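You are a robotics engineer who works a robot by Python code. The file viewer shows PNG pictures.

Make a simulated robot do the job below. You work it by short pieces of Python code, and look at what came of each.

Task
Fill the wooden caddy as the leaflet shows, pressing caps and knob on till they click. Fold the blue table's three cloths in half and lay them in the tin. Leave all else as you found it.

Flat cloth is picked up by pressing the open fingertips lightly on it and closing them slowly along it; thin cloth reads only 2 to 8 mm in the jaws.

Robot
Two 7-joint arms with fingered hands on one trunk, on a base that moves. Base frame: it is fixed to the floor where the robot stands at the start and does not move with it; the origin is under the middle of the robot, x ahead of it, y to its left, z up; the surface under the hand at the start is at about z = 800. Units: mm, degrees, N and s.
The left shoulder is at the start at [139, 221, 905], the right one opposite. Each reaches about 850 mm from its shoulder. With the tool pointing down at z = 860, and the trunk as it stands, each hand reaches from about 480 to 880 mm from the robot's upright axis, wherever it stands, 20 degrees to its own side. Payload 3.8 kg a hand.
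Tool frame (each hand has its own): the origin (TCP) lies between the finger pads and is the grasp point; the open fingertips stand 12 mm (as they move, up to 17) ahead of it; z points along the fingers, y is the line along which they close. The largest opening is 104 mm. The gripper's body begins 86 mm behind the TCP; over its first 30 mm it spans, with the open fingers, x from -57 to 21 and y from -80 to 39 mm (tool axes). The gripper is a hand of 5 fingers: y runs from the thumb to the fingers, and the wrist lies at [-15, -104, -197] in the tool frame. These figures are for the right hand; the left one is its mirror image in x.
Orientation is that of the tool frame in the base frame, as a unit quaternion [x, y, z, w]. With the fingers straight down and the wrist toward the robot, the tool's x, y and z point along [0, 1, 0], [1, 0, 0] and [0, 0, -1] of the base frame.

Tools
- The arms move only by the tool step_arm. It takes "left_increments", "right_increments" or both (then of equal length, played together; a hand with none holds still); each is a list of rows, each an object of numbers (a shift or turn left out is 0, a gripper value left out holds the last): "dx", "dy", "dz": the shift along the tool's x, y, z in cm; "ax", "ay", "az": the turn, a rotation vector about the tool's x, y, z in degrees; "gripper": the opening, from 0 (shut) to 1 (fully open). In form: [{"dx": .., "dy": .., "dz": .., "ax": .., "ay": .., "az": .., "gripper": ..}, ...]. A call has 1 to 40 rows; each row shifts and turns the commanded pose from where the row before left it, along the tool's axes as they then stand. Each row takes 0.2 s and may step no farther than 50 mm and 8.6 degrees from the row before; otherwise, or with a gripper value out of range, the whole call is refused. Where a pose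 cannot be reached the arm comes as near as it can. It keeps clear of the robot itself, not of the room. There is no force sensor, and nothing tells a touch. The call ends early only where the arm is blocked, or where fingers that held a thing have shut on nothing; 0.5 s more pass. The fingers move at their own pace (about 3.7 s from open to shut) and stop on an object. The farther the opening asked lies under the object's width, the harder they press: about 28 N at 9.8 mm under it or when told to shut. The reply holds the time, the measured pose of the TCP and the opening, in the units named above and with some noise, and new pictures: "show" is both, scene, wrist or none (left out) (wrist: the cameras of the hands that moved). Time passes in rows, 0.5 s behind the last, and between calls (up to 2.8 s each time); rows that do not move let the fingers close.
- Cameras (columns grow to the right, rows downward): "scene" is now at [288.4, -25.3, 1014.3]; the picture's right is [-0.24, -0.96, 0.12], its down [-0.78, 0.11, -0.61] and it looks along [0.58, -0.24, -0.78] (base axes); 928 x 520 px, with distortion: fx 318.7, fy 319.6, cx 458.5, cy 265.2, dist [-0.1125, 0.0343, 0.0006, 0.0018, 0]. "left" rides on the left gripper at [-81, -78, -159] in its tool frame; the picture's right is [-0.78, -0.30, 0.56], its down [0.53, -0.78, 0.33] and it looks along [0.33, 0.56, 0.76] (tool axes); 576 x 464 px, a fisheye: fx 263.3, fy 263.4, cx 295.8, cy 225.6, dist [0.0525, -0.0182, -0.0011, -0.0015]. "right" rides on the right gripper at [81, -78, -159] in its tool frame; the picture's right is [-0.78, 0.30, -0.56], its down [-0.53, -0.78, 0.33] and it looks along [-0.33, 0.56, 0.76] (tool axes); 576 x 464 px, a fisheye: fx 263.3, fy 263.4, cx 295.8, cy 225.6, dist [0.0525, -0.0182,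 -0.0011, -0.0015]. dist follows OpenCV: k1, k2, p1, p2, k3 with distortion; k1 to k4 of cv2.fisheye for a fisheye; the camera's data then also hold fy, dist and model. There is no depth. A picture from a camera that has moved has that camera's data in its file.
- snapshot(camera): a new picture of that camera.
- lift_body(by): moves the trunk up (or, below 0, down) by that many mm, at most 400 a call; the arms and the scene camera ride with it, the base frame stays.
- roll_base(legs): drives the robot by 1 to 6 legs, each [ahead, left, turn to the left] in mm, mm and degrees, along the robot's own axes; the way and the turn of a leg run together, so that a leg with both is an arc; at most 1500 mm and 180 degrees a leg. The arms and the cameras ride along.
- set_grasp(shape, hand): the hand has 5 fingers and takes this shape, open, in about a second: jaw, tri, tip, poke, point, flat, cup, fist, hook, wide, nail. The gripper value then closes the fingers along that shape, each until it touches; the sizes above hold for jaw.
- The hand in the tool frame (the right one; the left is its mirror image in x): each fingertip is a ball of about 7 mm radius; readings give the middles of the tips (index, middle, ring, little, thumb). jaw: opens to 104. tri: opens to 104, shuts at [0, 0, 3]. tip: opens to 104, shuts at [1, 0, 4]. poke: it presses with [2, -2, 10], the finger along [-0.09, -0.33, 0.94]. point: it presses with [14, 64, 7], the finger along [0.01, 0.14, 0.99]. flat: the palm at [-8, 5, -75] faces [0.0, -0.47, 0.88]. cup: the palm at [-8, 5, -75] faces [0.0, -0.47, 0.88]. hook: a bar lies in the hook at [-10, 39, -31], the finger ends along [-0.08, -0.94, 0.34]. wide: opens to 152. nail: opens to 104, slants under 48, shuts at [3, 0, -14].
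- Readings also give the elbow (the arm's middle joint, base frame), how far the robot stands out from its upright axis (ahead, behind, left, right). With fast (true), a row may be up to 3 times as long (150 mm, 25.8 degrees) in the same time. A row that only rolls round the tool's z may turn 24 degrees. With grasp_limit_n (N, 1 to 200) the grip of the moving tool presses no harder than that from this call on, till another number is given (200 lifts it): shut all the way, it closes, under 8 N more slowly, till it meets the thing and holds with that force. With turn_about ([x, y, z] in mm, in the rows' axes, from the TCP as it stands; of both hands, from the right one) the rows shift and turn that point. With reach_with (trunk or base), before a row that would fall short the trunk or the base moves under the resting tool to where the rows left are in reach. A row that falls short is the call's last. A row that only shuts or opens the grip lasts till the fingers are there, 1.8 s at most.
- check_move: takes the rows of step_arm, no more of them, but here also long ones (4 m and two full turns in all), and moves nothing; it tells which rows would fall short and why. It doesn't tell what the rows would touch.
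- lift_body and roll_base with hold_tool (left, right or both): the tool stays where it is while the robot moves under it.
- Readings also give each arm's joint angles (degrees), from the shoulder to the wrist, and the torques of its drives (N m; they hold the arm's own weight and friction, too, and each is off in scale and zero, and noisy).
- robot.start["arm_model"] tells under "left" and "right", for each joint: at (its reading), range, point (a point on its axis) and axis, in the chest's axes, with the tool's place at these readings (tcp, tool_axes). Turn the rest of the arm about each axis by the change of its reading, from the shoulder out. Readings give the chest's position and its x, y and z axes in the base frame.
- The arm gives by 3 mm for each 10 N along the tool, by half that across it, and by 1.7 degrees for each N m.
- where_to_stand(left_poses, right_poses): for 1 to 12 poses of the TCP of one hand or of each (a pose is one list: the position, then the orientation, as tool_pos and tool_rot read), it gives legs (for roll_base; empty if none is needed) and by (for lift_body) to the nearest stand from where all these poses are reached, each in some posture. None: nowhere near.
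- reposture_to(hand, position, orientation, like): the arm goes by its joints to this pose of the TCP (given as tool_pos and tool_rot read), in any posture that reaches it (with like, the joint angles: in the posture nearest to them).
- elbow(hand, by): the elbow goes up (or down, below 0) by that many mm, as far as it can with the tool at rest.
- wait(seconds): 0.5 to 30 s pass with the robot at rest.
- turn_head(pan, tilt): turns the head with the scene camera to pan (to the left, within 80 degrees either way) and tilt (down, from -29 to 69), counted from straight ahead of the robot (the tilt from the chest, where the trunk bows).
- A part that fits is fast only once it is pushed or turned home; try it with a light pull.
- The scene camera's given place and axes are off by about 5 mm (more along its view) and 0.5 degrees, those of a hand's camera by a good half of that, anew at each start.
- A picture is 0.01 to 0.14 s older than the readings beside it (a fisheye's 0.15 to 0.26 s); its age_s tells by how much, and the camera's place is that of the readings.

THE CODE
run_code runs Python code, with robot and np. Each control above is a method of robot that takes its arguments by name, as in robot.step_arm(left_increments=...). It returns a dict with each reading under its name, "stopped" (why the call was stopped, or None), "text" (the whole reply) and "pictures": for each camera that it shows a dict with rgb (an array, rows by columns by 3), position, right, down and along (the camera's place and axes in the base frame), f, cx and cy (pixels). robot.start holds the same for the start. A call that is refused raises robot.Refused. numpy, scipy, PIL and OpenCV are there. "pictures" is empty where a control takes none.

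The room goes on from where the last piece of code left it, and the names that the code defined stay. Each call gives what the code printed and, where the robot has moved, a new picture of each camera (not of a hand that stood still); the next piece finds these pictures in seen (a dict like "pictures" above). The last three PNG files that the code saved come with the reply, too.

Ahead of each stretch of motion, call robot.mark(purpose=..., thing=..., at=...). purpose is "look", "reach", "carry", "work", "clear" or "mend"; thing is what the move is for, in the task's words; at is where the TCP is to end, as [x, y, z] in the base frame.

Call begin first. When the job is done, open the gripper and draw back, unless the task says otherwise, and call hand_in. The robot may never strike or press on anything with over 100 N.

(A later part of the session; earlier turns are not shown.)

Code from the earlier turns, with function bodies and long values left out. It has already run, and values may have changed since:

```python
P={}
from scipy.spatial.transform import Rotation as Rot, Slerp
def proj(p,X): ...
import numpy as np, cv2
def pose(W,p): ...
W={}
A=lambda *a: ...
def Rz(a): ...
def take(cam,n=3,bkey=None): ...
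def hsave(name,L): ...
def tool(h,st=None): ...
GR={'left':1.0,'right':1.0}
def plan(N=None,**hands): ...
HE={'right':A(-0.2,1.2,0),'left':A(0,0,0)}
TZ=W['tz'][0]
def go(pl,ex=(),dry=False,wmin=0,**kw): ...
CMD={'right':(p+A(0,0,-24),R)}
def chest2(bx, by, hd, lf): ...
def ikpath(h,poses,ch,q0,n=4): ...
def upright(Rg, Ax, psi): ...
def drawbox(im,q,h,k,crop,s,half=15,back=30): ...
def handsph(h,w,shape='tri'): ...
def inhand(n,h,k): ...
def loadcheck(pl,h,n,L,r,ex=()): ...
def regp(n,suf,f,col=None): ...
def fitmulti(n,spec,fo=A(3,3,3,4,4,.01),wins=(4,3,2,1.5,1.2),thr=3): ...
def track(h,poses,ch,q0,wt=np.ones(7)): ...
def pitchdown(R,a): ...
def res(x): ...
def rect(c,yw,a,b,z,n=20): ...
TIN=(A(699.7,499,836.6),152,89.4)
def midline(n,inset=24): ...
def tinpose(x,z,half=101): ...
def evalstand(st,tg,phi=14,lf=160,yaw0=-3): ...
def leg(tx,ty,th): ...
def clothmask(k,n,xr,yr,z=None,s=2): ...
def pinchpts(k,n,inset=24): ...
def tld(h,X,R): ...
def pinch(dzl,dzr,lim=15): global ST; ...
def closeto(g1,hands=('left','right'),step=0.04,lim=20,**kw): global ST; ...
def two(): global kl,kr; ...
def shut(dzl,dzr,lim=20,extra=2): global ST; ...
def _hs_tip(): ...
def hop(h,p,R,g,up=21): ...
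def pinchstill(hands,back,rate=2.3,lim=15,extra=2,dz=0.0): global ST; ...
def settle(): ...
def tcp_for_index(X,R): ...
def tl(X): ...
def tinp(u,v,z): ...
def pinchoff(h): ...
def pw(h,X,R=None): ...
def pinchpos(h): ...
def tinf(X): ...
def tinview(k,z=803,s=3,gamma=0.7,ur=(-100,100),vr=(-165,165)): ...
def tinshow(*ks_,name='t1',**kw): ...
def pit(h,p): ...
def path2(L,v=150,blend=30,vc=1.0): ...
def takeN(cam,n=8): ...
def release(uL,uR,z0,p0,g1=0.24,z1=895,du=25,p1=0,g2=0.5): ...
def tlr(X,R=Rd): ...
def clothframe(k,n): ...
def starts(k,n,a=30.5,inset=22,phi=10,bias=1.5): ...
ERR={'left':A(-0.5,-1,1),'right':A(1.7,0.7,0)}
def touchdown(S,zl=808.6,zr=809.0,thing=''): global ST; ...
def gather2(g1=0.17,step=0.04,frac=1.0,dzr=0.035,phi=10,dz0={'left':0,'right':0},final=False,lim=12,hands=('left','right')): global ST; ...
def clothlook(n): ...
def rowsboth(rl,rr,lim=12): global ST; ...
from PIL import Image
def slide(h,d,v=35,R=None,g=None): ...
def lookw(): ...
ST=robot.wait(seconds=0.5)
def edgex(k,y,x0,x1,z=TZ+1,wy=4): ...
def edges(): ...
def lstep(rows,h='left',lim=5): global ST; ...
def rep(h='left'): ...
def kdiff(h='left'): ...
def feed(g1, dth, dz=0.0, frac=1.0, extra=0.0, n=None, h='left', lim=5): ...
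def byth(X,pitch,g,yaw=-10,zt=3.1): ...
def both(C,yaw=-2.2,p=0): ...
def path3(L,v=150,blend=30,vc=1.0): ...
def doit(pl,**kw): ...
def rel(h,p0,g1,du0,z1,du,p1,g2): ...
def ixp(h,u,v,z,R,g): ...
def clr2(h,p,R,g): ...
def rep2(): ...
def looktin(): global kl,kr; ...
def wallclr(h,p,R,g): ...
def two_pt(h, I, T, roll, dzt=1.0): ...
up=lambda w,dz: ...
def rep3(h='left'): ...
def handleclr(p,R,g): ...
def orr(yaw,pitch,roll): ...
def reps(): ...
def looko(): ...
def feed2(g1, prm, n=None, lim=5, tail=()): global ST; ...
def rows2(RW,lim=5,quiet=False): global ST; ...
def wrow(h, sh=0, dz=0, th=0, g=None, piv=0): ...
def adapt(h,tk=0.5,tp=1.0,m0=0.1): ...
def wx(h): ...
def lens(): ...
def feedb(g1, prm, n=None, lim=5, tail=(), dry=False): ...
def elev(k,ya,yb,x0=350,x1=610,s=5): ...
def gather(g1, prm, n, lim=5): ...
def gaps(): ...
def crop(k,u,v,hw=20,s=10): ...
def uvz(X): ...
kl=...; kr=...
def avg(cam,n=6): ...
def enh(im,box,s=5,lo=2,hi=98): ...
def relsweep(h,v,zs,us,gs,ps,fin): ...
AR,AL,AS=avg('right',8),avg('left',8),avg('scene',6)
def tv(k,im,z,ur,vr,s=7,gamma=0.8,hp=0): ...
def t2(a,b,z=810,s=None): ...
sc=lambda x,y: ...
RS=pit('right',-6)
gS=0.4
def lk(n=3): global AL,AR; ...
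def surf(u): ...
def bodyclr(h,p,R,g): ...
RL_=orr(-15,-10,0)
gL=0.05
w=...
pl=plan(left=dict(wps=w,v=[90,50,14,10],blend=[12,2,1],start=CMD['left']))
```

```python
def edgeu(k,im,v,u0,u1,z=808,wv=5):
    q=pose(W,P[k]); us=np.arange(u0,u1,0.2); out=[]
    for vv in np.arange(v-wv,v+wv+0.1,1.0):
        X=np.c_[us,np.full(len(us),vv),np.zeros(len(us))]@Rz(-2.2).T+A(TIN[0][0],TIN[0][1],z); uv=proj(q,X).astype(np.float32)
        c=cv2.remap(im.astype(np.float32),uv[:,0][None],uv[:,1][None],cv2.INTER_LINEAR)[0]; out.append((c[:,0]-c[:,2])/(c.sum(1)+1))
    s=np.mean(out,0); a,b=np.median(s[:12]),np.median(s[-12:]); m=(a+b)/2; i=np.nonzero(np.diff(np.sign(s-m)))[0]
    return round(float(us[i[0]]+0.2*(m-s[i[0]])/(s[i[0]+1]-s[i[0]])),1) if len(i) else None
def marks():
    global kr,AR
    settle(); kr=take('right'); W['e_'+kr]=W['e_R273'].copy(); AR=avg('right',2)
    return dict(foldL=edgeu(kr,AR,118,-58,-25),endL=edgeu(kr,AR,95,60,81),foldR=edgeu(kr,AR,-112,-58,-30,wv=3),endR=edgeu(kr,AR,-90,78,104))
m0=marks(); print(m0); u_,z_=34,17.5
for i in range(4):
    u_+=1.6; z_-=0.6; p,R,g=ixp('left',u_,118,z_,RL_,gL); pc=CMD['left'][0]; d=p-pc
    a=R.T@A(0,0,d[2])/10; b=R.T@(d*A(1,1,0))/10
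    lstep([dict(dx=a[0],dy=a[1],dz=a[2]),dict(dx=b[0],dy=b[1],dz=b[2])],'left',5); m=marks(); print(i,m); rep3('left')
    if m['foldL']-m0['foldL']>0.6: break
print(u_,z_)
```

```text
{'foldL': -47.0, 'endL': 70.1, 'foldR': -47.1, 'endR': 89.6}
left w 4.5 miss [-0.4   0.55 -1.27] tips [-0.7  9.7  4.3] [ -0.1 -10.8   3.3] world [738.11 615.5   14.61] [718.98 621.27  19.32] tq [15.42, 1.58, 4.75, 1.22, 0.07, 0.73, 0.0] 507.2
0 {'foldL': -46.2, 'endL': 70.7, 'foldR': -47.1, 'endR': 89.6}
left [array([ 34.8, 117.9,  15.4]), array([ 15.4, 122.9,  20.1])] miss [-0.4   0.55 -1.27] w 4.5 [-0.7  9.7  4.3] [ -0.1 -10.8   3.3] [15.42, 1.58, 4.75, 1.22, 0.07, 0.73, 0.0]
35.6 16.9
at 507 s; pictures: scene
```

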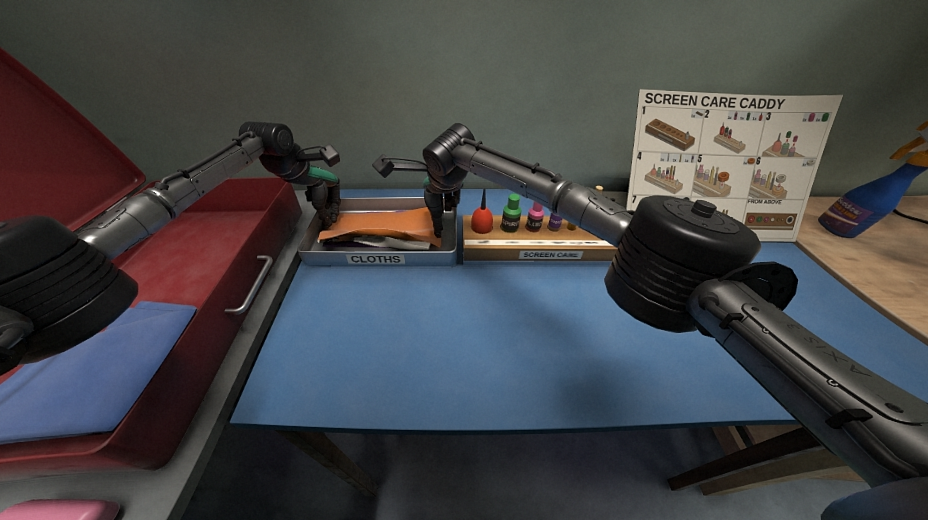

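```python
def dragL(du,dz=0,n=3,v=118):
    global u_,z_
    u_+=du; z_+=dz; p,R,g=ixp('left',u_,v,z_,RL_,gL); d=R.T@(p-CMD['left'][0])/10/n
    lstep([dict(dx=d[0],dy=d[1],dz=d[2])]*n,'left',5); print(marks()); rep3('left')
dragL(9); lk(6)
Image.fromarray(np.vstack([tv(k,im,808,(20,100),(-125,145),4,hp=25) for k,im in((kr,AR),(kl,AL))])).save('z2.png')
```

```text
left w 4.5 miss [-1.09  0.9  -1.17] tips [-0.7  9.7  4.3] [ -0.1 -10.8   3.3] world [746.41 615.5   14.71] [727.28 621.27  19.42] tq [15.34, 1.74, 4.14, 1.57, 0.01, 0.84, 0.04] 508.1
{'foldL': -46.7, 'endL': 70.4, 'foldR': -47.1, 'endR': 89.6}
left [array([ 43.1, 118.2,  15.5]), array([ 23.7, 123.2,  20.2])] miss [-1.09  0.9  -1.17] w 4.5 [-0.7  9.7  4.3] [ -0.1 -10.8   3.3] [15.34, 1.74, 4.14, 1.57, 0.01, 0.84, 0.04]
at 508 s; pictures: scene, left, t1.png, z2.png
```

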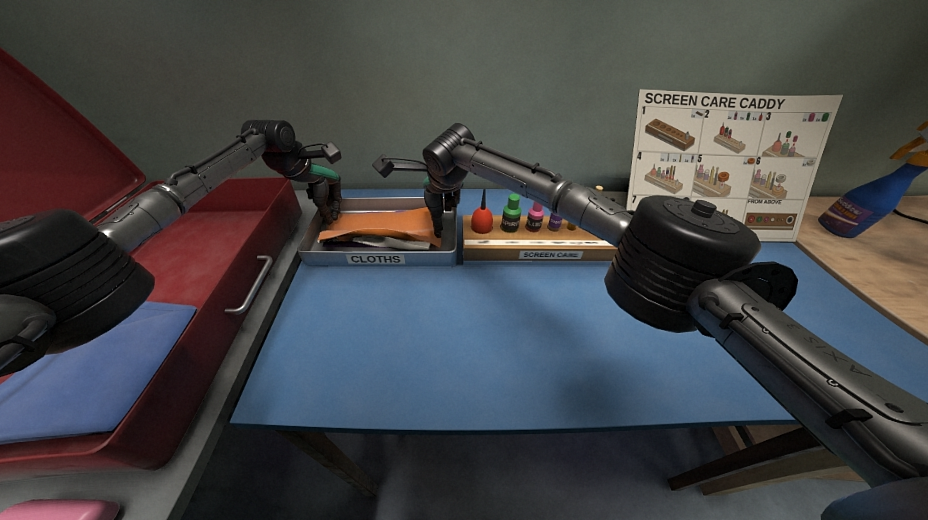

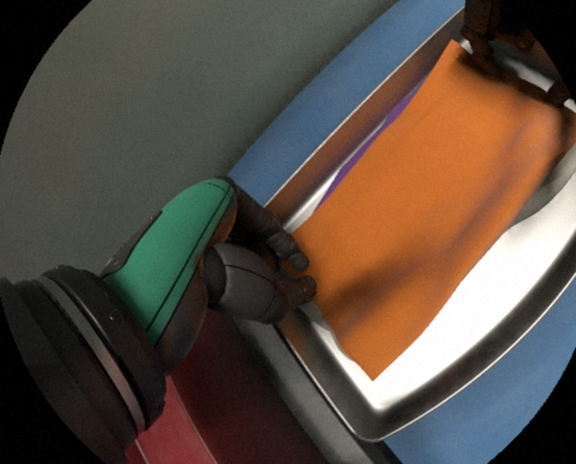

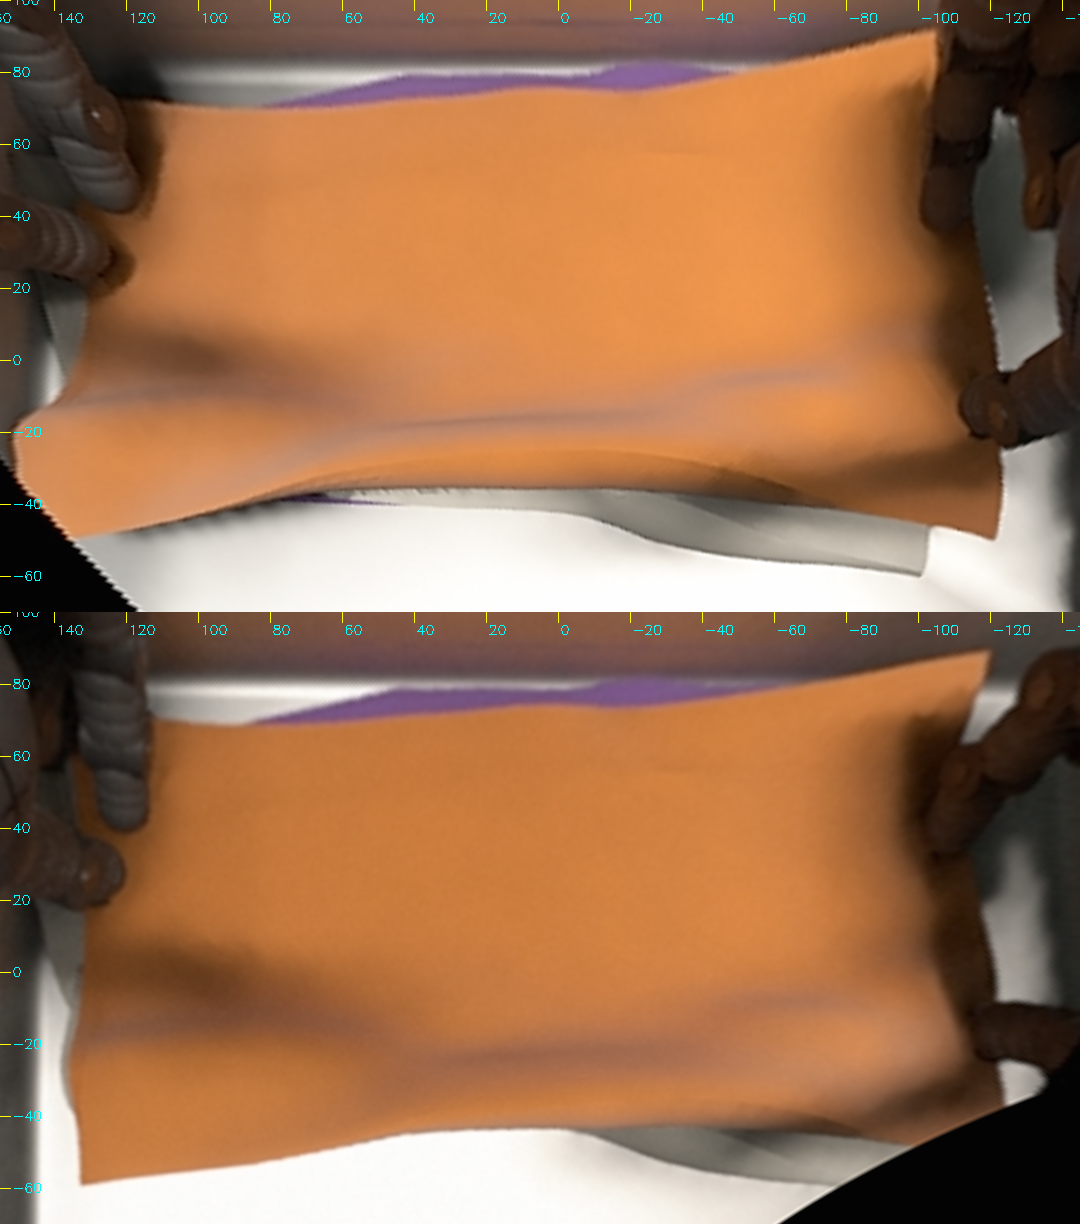

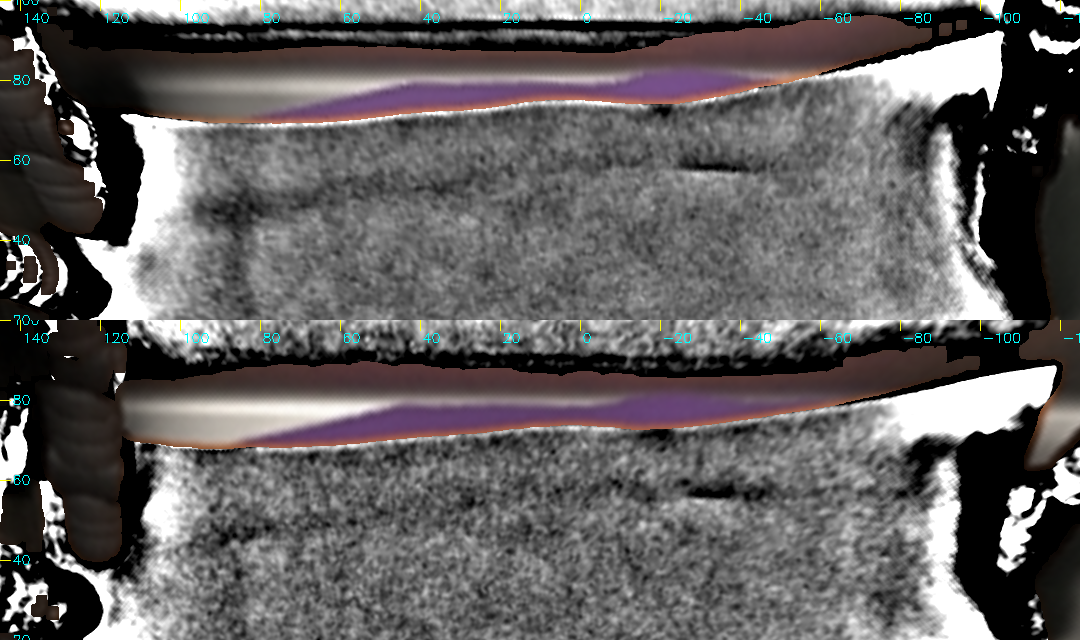

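```python
def tipclr(h,x): return wallclr(h,*x)
for roll in(0,8,15):
    a=two_pt('left',(65,98,11),(26,120,15),roll); b=two_pt('left',(65,98,11),(43,120,15),roll)
    c=two_pt('right',(68,-88,11.3),(27,-109,13),-roll); d=two_pt('right',(68,-88,11.3),(45,-109,13),-roll)
    print(roll,'L',tipclr('left',a),tipclr('left',b),round(a[2],2),round(b[2],2),'R',tipclr('right',c),tipclr('right',d),round(c[2],2),round(d[2],2))
    pl=plan(left=dict(wps=[a,b],v=30,start=CMD['left']),right=dict(wps=[c,d],v=30,start=CMD['right'])); print(go(pl,ex=('table',),dry=True))
```

```text
0 L {'back': (6.0, 'index'), 'left': (15.5, 'thumb')} {'back': (4.0, 'middle'), 'left': (12.2, 'thumb')} 0.29 0.16 R {'back': (4.5, 'index')} {'back': (5.4, 'middle')} 0.3 0.15
  left 11 rows; near: {'tin': (-3.2, 'middle', 9)}
  right 11 rows; near: {'caddy': (16.0, 'little', 0), 'tin': (-1.3, 'middle', 9)}
  hand-hand (66, 0)
left hand would fall short: row 9 (row 9: the arm is stretched; short by 3.0 mm and 4.0 degrees; the last pose is in reach with the trunk moved by -150.0 mm; with reach_with the robot looks for a place from which the rows are in reach)
right hand would fall short: row 9 (row 9: the arm is stretched; short by 4.0 mm and 5.0 degrees; the last pose is in reach with the trunk moved by -150.0 mm; with reach_with the robot looks for a place from which the rows are in reach)
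left fingertips at the last pose, as now bent (base frame): [[765.0, 601.0, 811.0], [766.0, 615.0, 863.0], [776.0, 627.0, 871.0], [785.0, 635.0, 878.0], [751.0, 617.0, 814.0]]
right fingertips at the last pose, as now bent (base frame): [[768.0, 415.0, 812.0], [751.0, 389.0, 863.0], [759.0, 374.0, 872.0], [765.0, 365.0, 879.0], [725.0, 378.0, 814.0]]
False
8 L {'back': (7.9, 'index'), 'left': (18.2, 'thumb')} {'back': (6.2, 'middle'), 'left': (14.6, 'thumb')} 0.29 0.16 R {'back': (6.2, 'index')} {'back': (7.1, 'middle')} 0.3 0.15
  left 11 rows; near: {'tin': (-1.8, 'index', 7)}
  right 11 rows; near: {'caddy': (16.2, 'little', 0), 'tin': (-1.8, 'index', 7)}
  hand-hand (58, 3)
True
15 L {'back': (9.6, 'index')} {'back': (8.2, 'middle'), 'left': (16.5, 'thumb')} 0.29 0.16 R {'back': (7.5, 'index')} {'back': (8.6, 'middle')} 0.3 0.15
  left 11 rows; near: {'tin': (-2.7, 'index', 7)}
  right 11 rows; near: {'caddy': (16.4, 'little', 0), 'tin': (-3.0, 'index', 7)}
  hand-hand (32, 5)
True
at 508 s; pictures: scene
```

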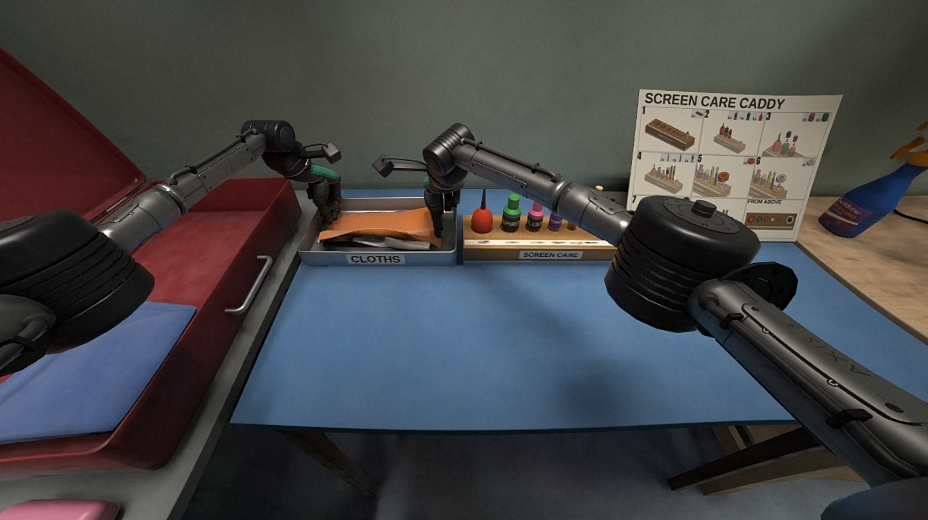

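```python
print(TIN)
ro=13
wl=[two_pt('left',(48,115,18.5),(25,122,22),3),two_pt('left',(65,98,17),(26,120,22),ro),two_pt('left',(65,98,10.3),(26,120,17),ro)]
wr=[(CMD['right'][0]+A(0,0,7),CMD['right'][1],0.4),two_pt('right',(68,-88,18),(27,-109,21),-ro),two_pt('right',(68,-88,9.4),(27,-109,14.3),-ro)]
pl=plan(left=dict(wps=wl,v=[30,40,14],blend=[4,2],start=CMD['left']),right=dict(wps=wr,v=[25,50,16],blend=[2,2],start=CMD['right'])); print(go(pl,ex=('table',),dry=True))
for h in pl:
    for p,R,g in pl[h][1]:
        print(h,round(g,2),uvz(p+ERR[h]+R@(A(*HE[h])+A(0,7.3+51*g,4.1)))-A(0,0,TZ),uvz(p+ERR[h]+R@(A(*HE[h])+A(0,-8-51*g,3.1)))-A(0,0,TZ),wallclr(h,p,R,g))
```

```text
(array([699.7, 499. , 836.6]), 152, 89.4)
  left 10 rows; near: {'tin': (-3.1, 'index', 9)}
  right 10 rows; near: {'caddy': (16.4, 'little', 0), 'tin': (-4.3, 'index', 9)}
  hand-hand (28, 9)
True
left 0.06 [ 45.1  117.6   17.14] [ 25.2  122.3   21.54] {'back': (13.4, 'middle'), 'left': (14.1, 'ring')}
left 0.07 [ 46.7  116.2   17.84] [ 25.2  122.1   21.74] {'back': (15.1, 'middle'), 'left': (17.3, 'thumb')}
left 0.11 [ 50.1  113.2   18.24] [ 25.3  121.3   21.84] {'back': (16.3, 'middle'), 'left': (18.0, 'thumb')}
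left 0.16 [ 54.6  109.1   17.94] [ 25.2  120.6   21.94] {'back': (16.0, 'middle'), 'left': (18.9, 'thumb')}
left 0.21 [ 59.1  104.6   17.54] [ 25.5  120.    21.84] {'back': (13.3, 'index'), 'left': (19.8, 'thumb')}
left 0.27 [63.4  99.9  17.14] [ 25.9  119.7   21.84] {'back': (10.5, 'index')}
left 0.29 [65.   98.   14.84] [ 26.2  119.6   20.34] {'back': (8.9, 'index')}
left 0.29 [65.   98.   12.34] [ 26.2  119.6   18.44] {'back': (8.0, 'index')}
left 0.29 [65.   98.   10.84] [ 26.2  119.6   17.34] {'back': (7.6, 'index')}
left 0.29 [65.   98.   10.34] [ 26.2  119.6   16.94] {'back': (7.4, 'index')}
right 0.4 [  42.   -107.     12.14] [ -13.   -115.7    18.94] {'right': (15.3, 'ring')}
right 0.4 [  42.   -107.     15.04] [ -13.   -115.7    21.84] {'right': (17.3, 'ring')}
right 0.39 [  44.7  -104.9    18.34] [  -9.   -115.1    24.44] {}
right 0.36 [ 51.7  -99.7   18.44] [   1.4  -113.6    23.24] {'back': (19.6, 'index')}
right 0.34 [ 58.5  -94.7   18.34] [  12.   -111.7    22.14] {'back': (14.5, 'index')}
right 0.31 [ 65.2  -89.9   18.14] [  22.7  -109.6    21.24] {'back': (9.5, 'index')}
right 0.3 [ 68.   -88.    15.54] [  27.2  -108.6    19.04] {'back': (6.6, 'index')}
right 0.3 [ 68.   -88.    12.24] [  27.2  -108.6    16.44] {'back': (5.8, 'index')}
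right 0.3 [ 68.   -88.    10.14] [  27.2  -108.6    14.74] {'back': (5.1, 'index')}
right 0.3 [ 68.   -88.     9.44] [  27.2  -108.6    14.24] {'back': (4.9, 'index')}
at 508 s; pictures: scene
```

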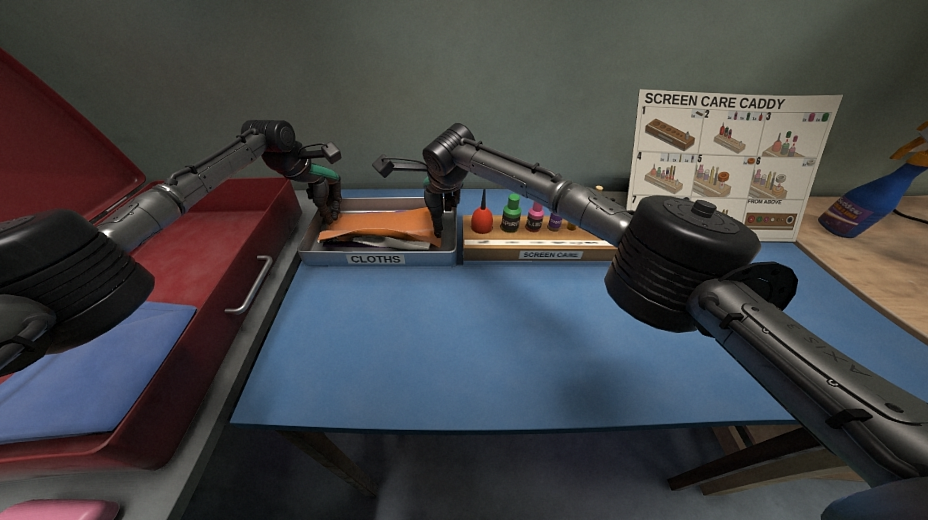

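```python
wr=[(CMD['right'][0]+A(0,0,7),CMD['right'][1],0.4),two_pt('right',(67.5,-88,19),(26,-109,21),-ro),two_pt('right',(67.5,-88,9.6),(26,-109,14.3),-ro)]
pl=plan(left=dict(wps=wl,v=[30,40,14],blend=[4,2],start=CMD['left']),right=dict(wps=wr,v=[25,50,16],blend=[2,2],start=CMD['right']))
robot.mark(purpose='work',thing='orange cloth',at=list(wl[-1][0].round(0)))
doit(pl,grasp_limit_n=5); rep3('left'); rep3('right'); lk(6)
Image.fromarray(np.vstack([tv(k,im,808,(20,100),(-125,145),4,hp=25) for k,im in((kr,AR),(kl,AL))])).save('z2.png')
```

```text
left 10 rows; near: {'tin': (-3.1, 'index', 9)}
  right 10 rows; near: {'caddy': (16.4, 'little', 0), 'tin': (-4.2, 'index', 9)}
  hand-hand (28, 9)
STOPPED clock: 512.8
left_tool_pos: [749.4, 607.4, 818.8]
left_tool_rot: [0.869, 0.478, 0.066, -0.109]
left_width: 29.0
left_shape: tip
left_fingertips: [[0.3, 21.2, 4.3], [8.5, -4.4, -46.6], [25.3, -6.8, -55.0], [36.6, -7.8, -61.8], [-0.6, -22.6, 3.2]]
left_joint angles: [87.6, 30.2, -77.9, 48.6, 73.0, -54.9, -15.1]
left_joint torques: [13.89, 1.01, 4.0, 0.96, -0.02, 0.57, 0.03]
left_elbow: [349.8, 707.9, 1051.9]
right_tool_pos: [733.3, 397.8, 817.4]
right_tool_rot: [0.531, 0.839, -0.087, 0.081]
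right_width: 31.5
right_shape: tip
right_fingertips: [[0.4, 22.5, 3.5], [-9.2, -4.0, -46.5], [-25.2, -6.3,
  left miss [-0.27 -0.06  1.25] [-0.2   0.15  0.1 ]
  right miss [-5.56 -0.45  1.9 ] [ 0.26 -1.09  0.32]
  left [749.4 607.4 818.8] w 29.0 q [87.6, 30.2, -77.9, 48.6, 73.0, -54.9, -15.1] elb [349.8, 707.9, 1051.9]
  right [733.3 397.8 817.4] w 31.5 q [90.9, -15.4, -84.6, 16.6, 62.5, -51.2, 7.1] elb [341.1, 249.1, 1062.9]
  t 512.8 stopped stopped in row 10 (right hand): the held thing left the tool; the commanded pose is now the measured one chest [35.9, 376.3, 1114.4]
left [array([64.1, 98.7, 11.5]), array([ 25.8, 118.9,  17.9])] miss [0. 0. 0.] w 29.0 [ 0.3 21.2  4.3] [ -0.6 -22.6   3.2] [13.89, 1.01, 4.0, 0.96, -0.02, 0.57, 0.03]
right [array([ 61.5, -88.2,  12.5]), array([  21.7, -109.7,   14.9])] miss [0. 0. 0.] w 31.5 [ 0.4 22.5  3.5] [ -0.5 -22.8   4. ] [15.73, -0.26, 1.46, 0.78, -0.08, 0.53, 0.05]
at 513 s; pictures: scene, right, left, t1.png, z2.png
```

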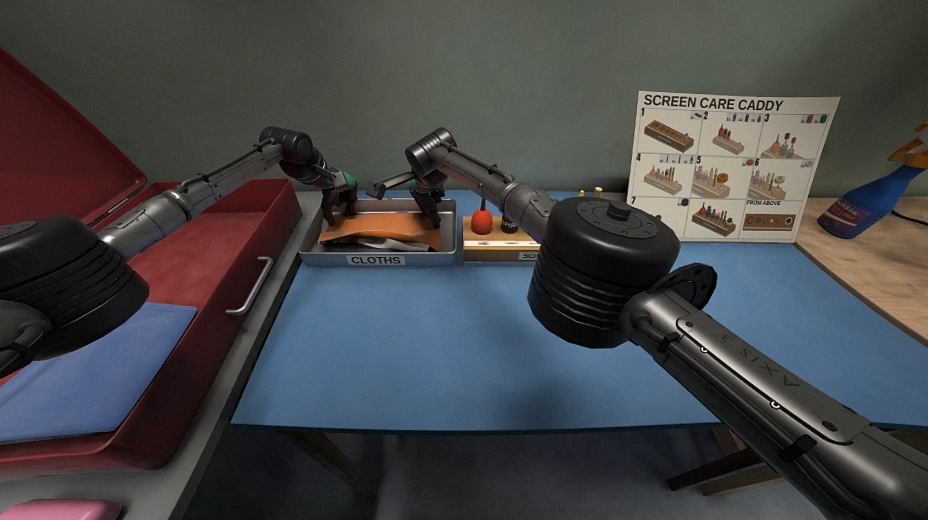

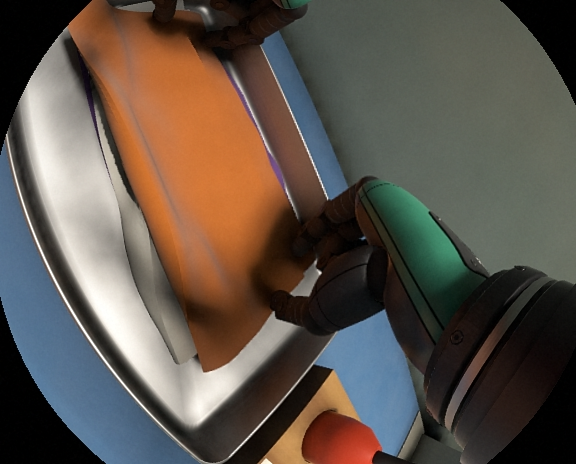

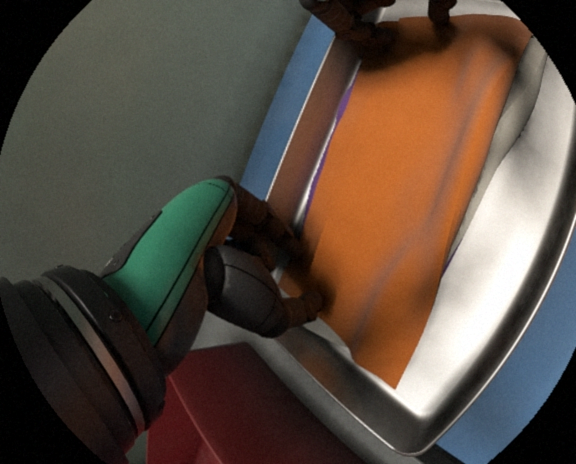

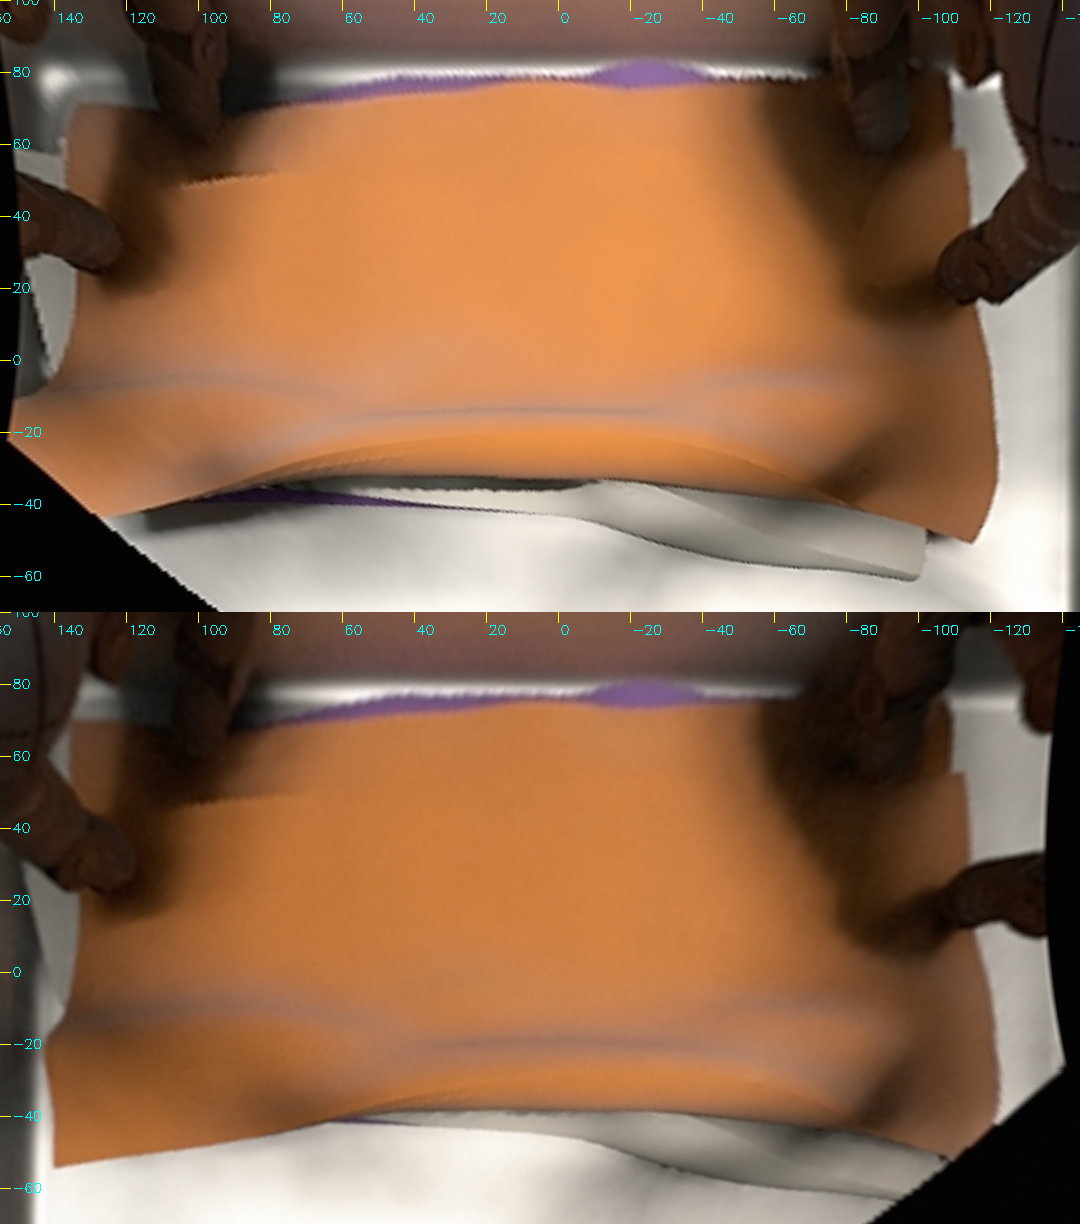

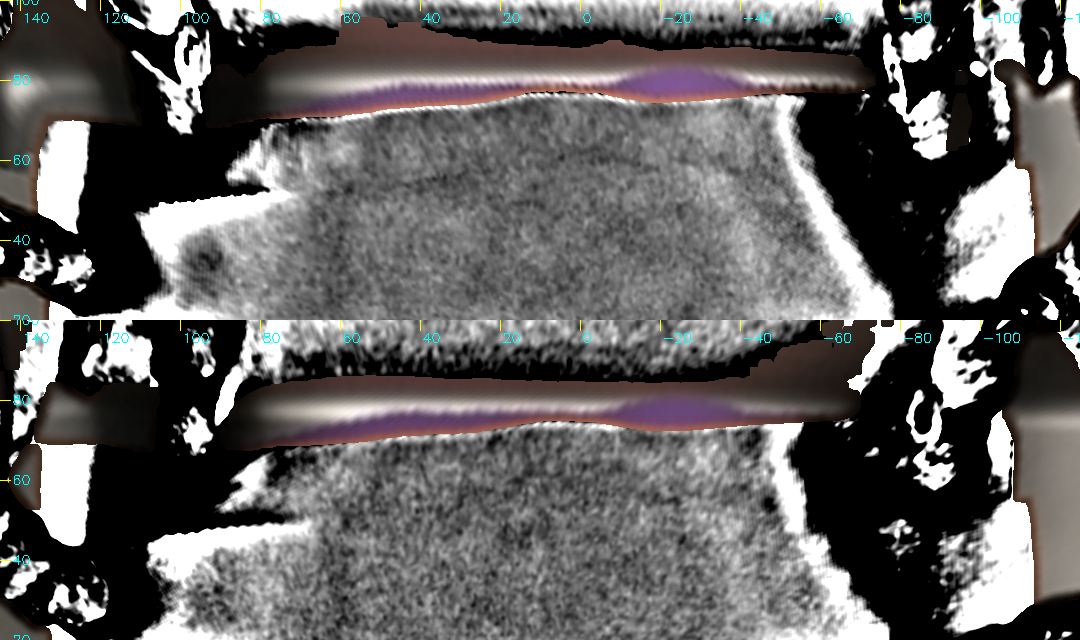

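```python
print(ST['text'][-900:])
hsave('z1',[tv(kr,AR,808,(0,105),(80,160),5.5,gamma=0.45),tv(kl,AL,808,(0,105),(80,160),5.5,gamma=0.45),tv(kr,AR,808,(0,105),(-130,-50),5.5,gamma=0.45),tv(kl,AL,808,(0,105),(-130,-50),5.5,gamma=0.45)])
AS=avg('scene',4); ks=take('scene'); W['e_'+ks]=W['e_S267'].copy()
hsave('h2',[cv2.resize((255*(AS[170:280,290:470]/255.)**0.55).astype(np.uint8),None,fx=6,fy=6,interpolation=cv2.INTER_CUBIC)])
hsave('z2',[cv2.resize((255*(np.clip(AR[170:340,240:400],0,255)/255.)**0.45).astype(np.uint8),None,fx=4,fy=4,interpolation=cv2.INTER_CUBIC),cv2.resize((255*(np.clip(AL[0:110,300:480],0,255)/255.)**0.45).astype(np.uint8),None,fx=4,fy=4,interpolation=cv2.INTER_CUBIC)])
```

```text
397.8, 817.4]
right_tool_rot: [0.531, 0.839, -0.087, 0.081]
right_width: 31.5
right_shape: tip
right_fingertips: [[0.4, 22.5, 3.5], [-9.2, -4.0, -46.5], [-25.2, -6.3, -55.5], [-35.2, -8.4, -61.0], [-0.5, -22.8, 4.0]]
right_joint angles: [90.9, -15.4, -84.6, 16.6, 62.5, -51.2, 7.1]
right_joint torques: [15.73, -0.26, 1.46, 0.78, -0.08, 0.53, 0.05]
right_elbow: [341.1, 249.1, 1062.9]
left joints allow a turn about the tool's z of: [20.0, -90.0]
right joints allow a turn about the tool's z of: [20.0, 0.0]
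trunk travel left (down, up): [-189.0, 267.0]
robot x, y, heading: [12.2, 376.4, -2.1]
stands out: [780.0, 340.0, 410.0, 340.0]
chest position: [35.9, 376.3, 1114.4]
chest axes: [[0.9817, -0.0379, -0.1864], [0.0386, 0.9993, 0.0001], [0.1863, -0.0073, 0.9825]]
head pan, tilt: [0.0, 34.9]
stopped in row 10 (right hand): the held thing left the tool; the commanded pose is now the measured one
at 513 s; pictures: z1.png, h2.png, z2.png
```

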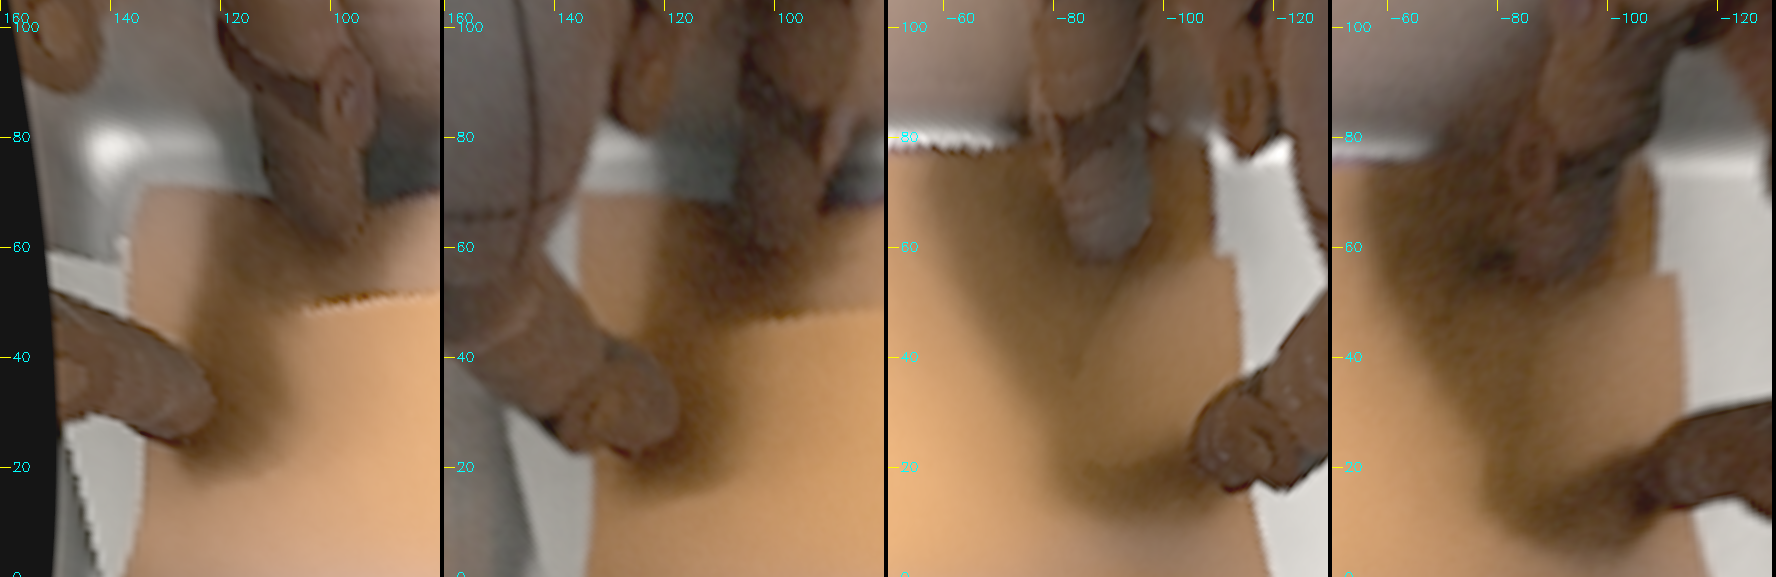

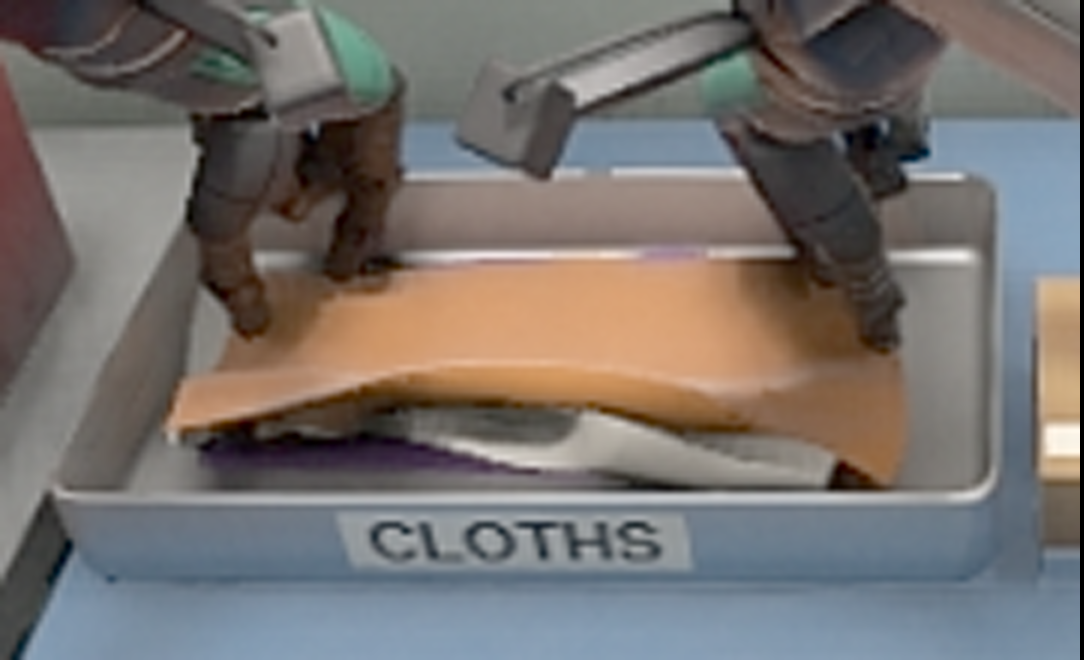

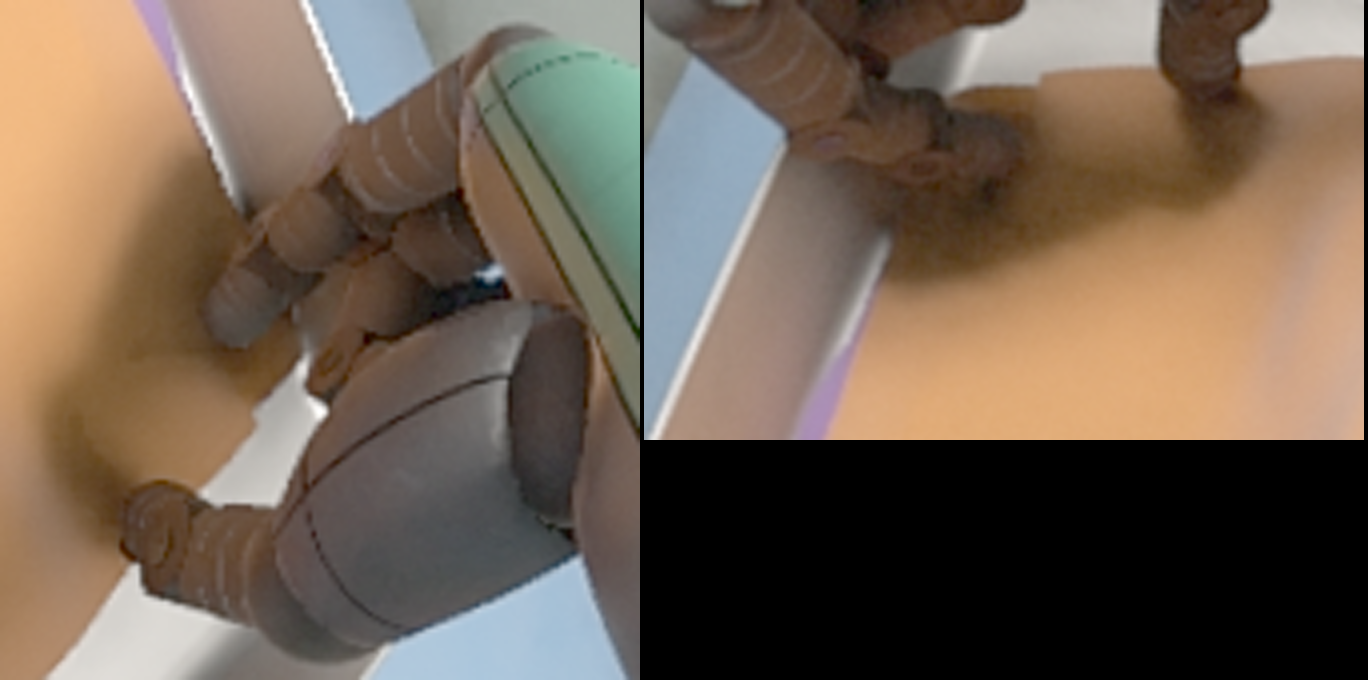

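```python
def tips(h):
    T=np.array(ST[h+'_fingertips']); p,R=tool(h)
    return [uvz(p+ERR[h]+R@(A(*HE[h])+T[i]))-A(0,0,TZ) for i in(0,4)]
def pivot(h,th=0,yaw=0,dz=0,n=2,f=0):
    # turn about fingertip f: pitch up by th about the level axis across the closing line, yaw about the vertical; press by dz
    p,R=CMD[h]; t=np.array(ST[h+'_fingertips'][f]); X=p+R@t; y=R[:,1]; ax=np.cross(y,A(0,0,1)); ax/=np.linalg.norm(ax)
    R1=Rz(yaw)@Rot.from_rotvec(ax*np.radians(th)).as_matrix()@R; return (X-R1@t+A(0,0,-dz),R1,GR[h])
x=pivot('left',4.8,0,0.9)
pl=plan(N=3,left=dict(wps=[x],v=10,start=CMD['left'])); doit(pl,grasp_limit_n=5); print(tips('left'),tips('right')); rep3('left')
```

```text
left 3 rows; near: {'tin': (-2.6, 'index', 2)}
  hand-hand (33, 0)
  left miss [0.72 0.54 0.34] [ 0.05 -0.04  0.02]
  left [749.7 608.2 816.5] w 31.8 q [85.4, 34.6, -77.1, 55.3, 71.4, -49.9, -11.9] elb [338.0, 727.9, 1044.9]
  t 513.8 stopped None chest [36.0, 376.4, 1114.4]
[array([65.  , 99.1 , 10.94]), array([ 26.4 , 119.6 ,  13.74])] [array([ 61.5 , -88.3 ,  12.44]), array([  21.7 , -109.8 ,   14.84])]
left [array([65. , 99.1, 11. ]), array([ 26.4, 119.6,  13.7])] miss [0.72 0.54 0.34] w 31.8 [ 0.3 21.2  4.3] [ -0.6 -22.6   3.2] [13.2, 1.44, 4.58, 1.07, 0.12, 0.69, 0.01]
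at 514 s; pictures: scene, left
```

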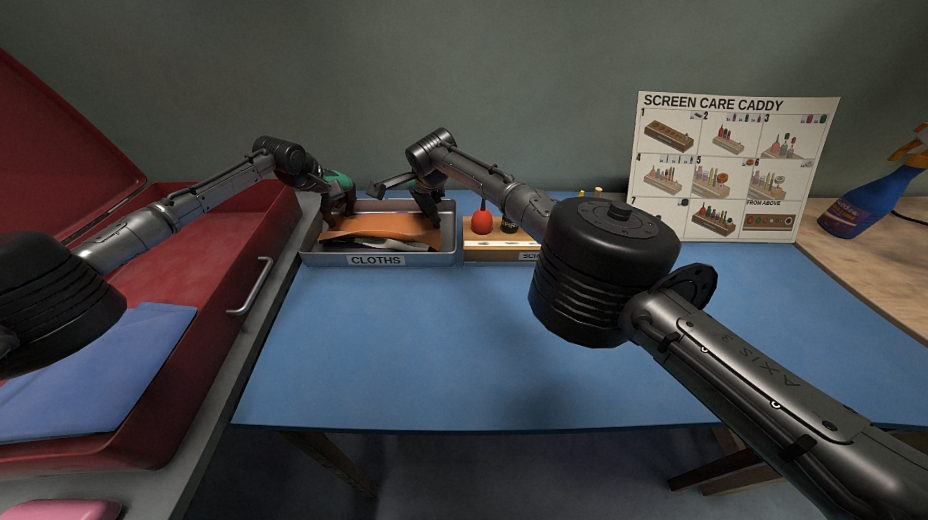

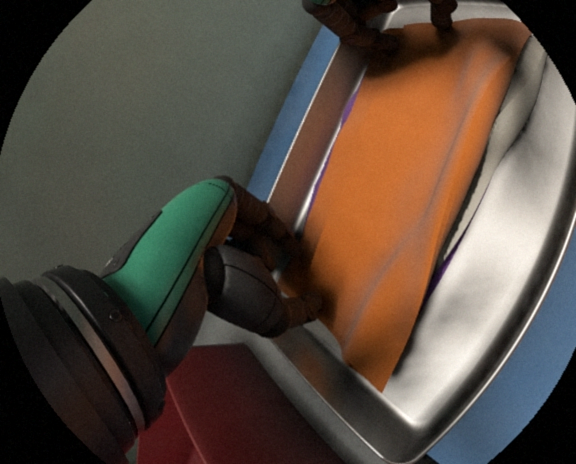

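```python
x=pivot('left',1.5,0,0.2)
pl=plan(N=2,left=dict(wps=[x],v=10,start=CMD['left'])); doit(pl,grasp_limit_n=5); print(tips('left'),tips('right')); rep3('left')
```

```text
left 2 rows; near: {'tin': (-2.8, 'index', 1)}
  hand-hand (38, 0)
  left miss [0.13 0.48 0.19] [-0.19  0.01 -0.05]
  left [749.  608.2 815.6] w 27.3 q [84.6, 35.9, -76.7, 57.0, 71.2, -48.3, -11.3] elb [335.0, 734.0, 1042.9]
  t 514.6 stopped None chest [35.7, 376.4, 1114.4]
[array([60.5 , 99.6 , 11.84]), array([ 30.6 , 117.3 ,  13.44])] [array([ 62.1 , -89.2 ,  11.74]), array([  21.7 , -109.7 ,   15.24])]
left [array([60.5, 99.6, 11.9]), array([ 30.6, 117.3,  13.5])] miss [0.13 0.48 0.19] w 27.3 [-0.8 17.4  2.9] [  0.1 -17.4   2. ] [12.98, 2.18, 4.94, 0.84, -0.02, 0.8, -0.01]
at 515 s; pictures: scene, left
```

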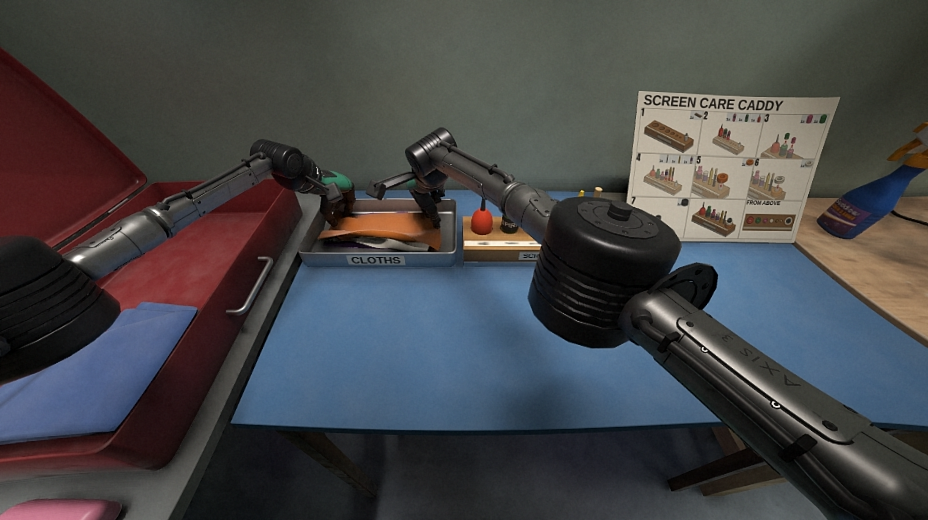

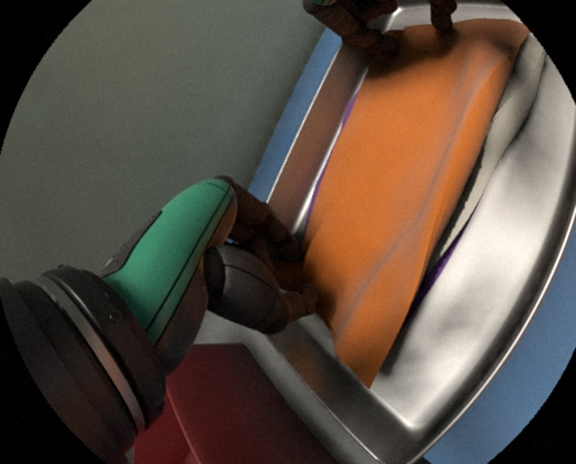

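```python
lk(6)
hsave('z1',[tv(kr,AR,808,(0,105),(60,160),6,gamma=0.45),tv(kl,AL,808,(0,105),(60,160),6,gamma=0.45)])
```

```text
Traceback (most recent call last):
  File "code183", line 14, in looktin
    W['e_'+kr]=W['e_R273'].copy(); W['e_'+kl]=W['e_L274'].copy(); tinshow(kr,kl)
                                                                  ~~~~~~~^^^^^^^
  File "code129", line 16, in tinshow
    def tinshow(*ks_,name='t1',**kw): Image.fromarray(np.vstack([tinview(k,**kw) for k in ks_])).save(name+'.png')
                                                                 ~~~~~~~^^^^^^^^
  File "code129", line 4, in tinview
    q=pose(W,P[k]); H=int((ur[1]-ur[0])*s); Wd=int((vr[1]-vr[0])*s)
  File "code240", line 6, in pivot
    p,R=CMD[h]; t=np.array(ST[h+'_fingertips'][f]); X=p+R@t; y=R[:,1]; ax=np.cross(y,A(0,0,1)); ax/=np.linalg.norm(ax)
        ~~~^^^
TypeError: unhashable type: 'dict'
at 515 s; pictures: none, as the robot has not moved
```

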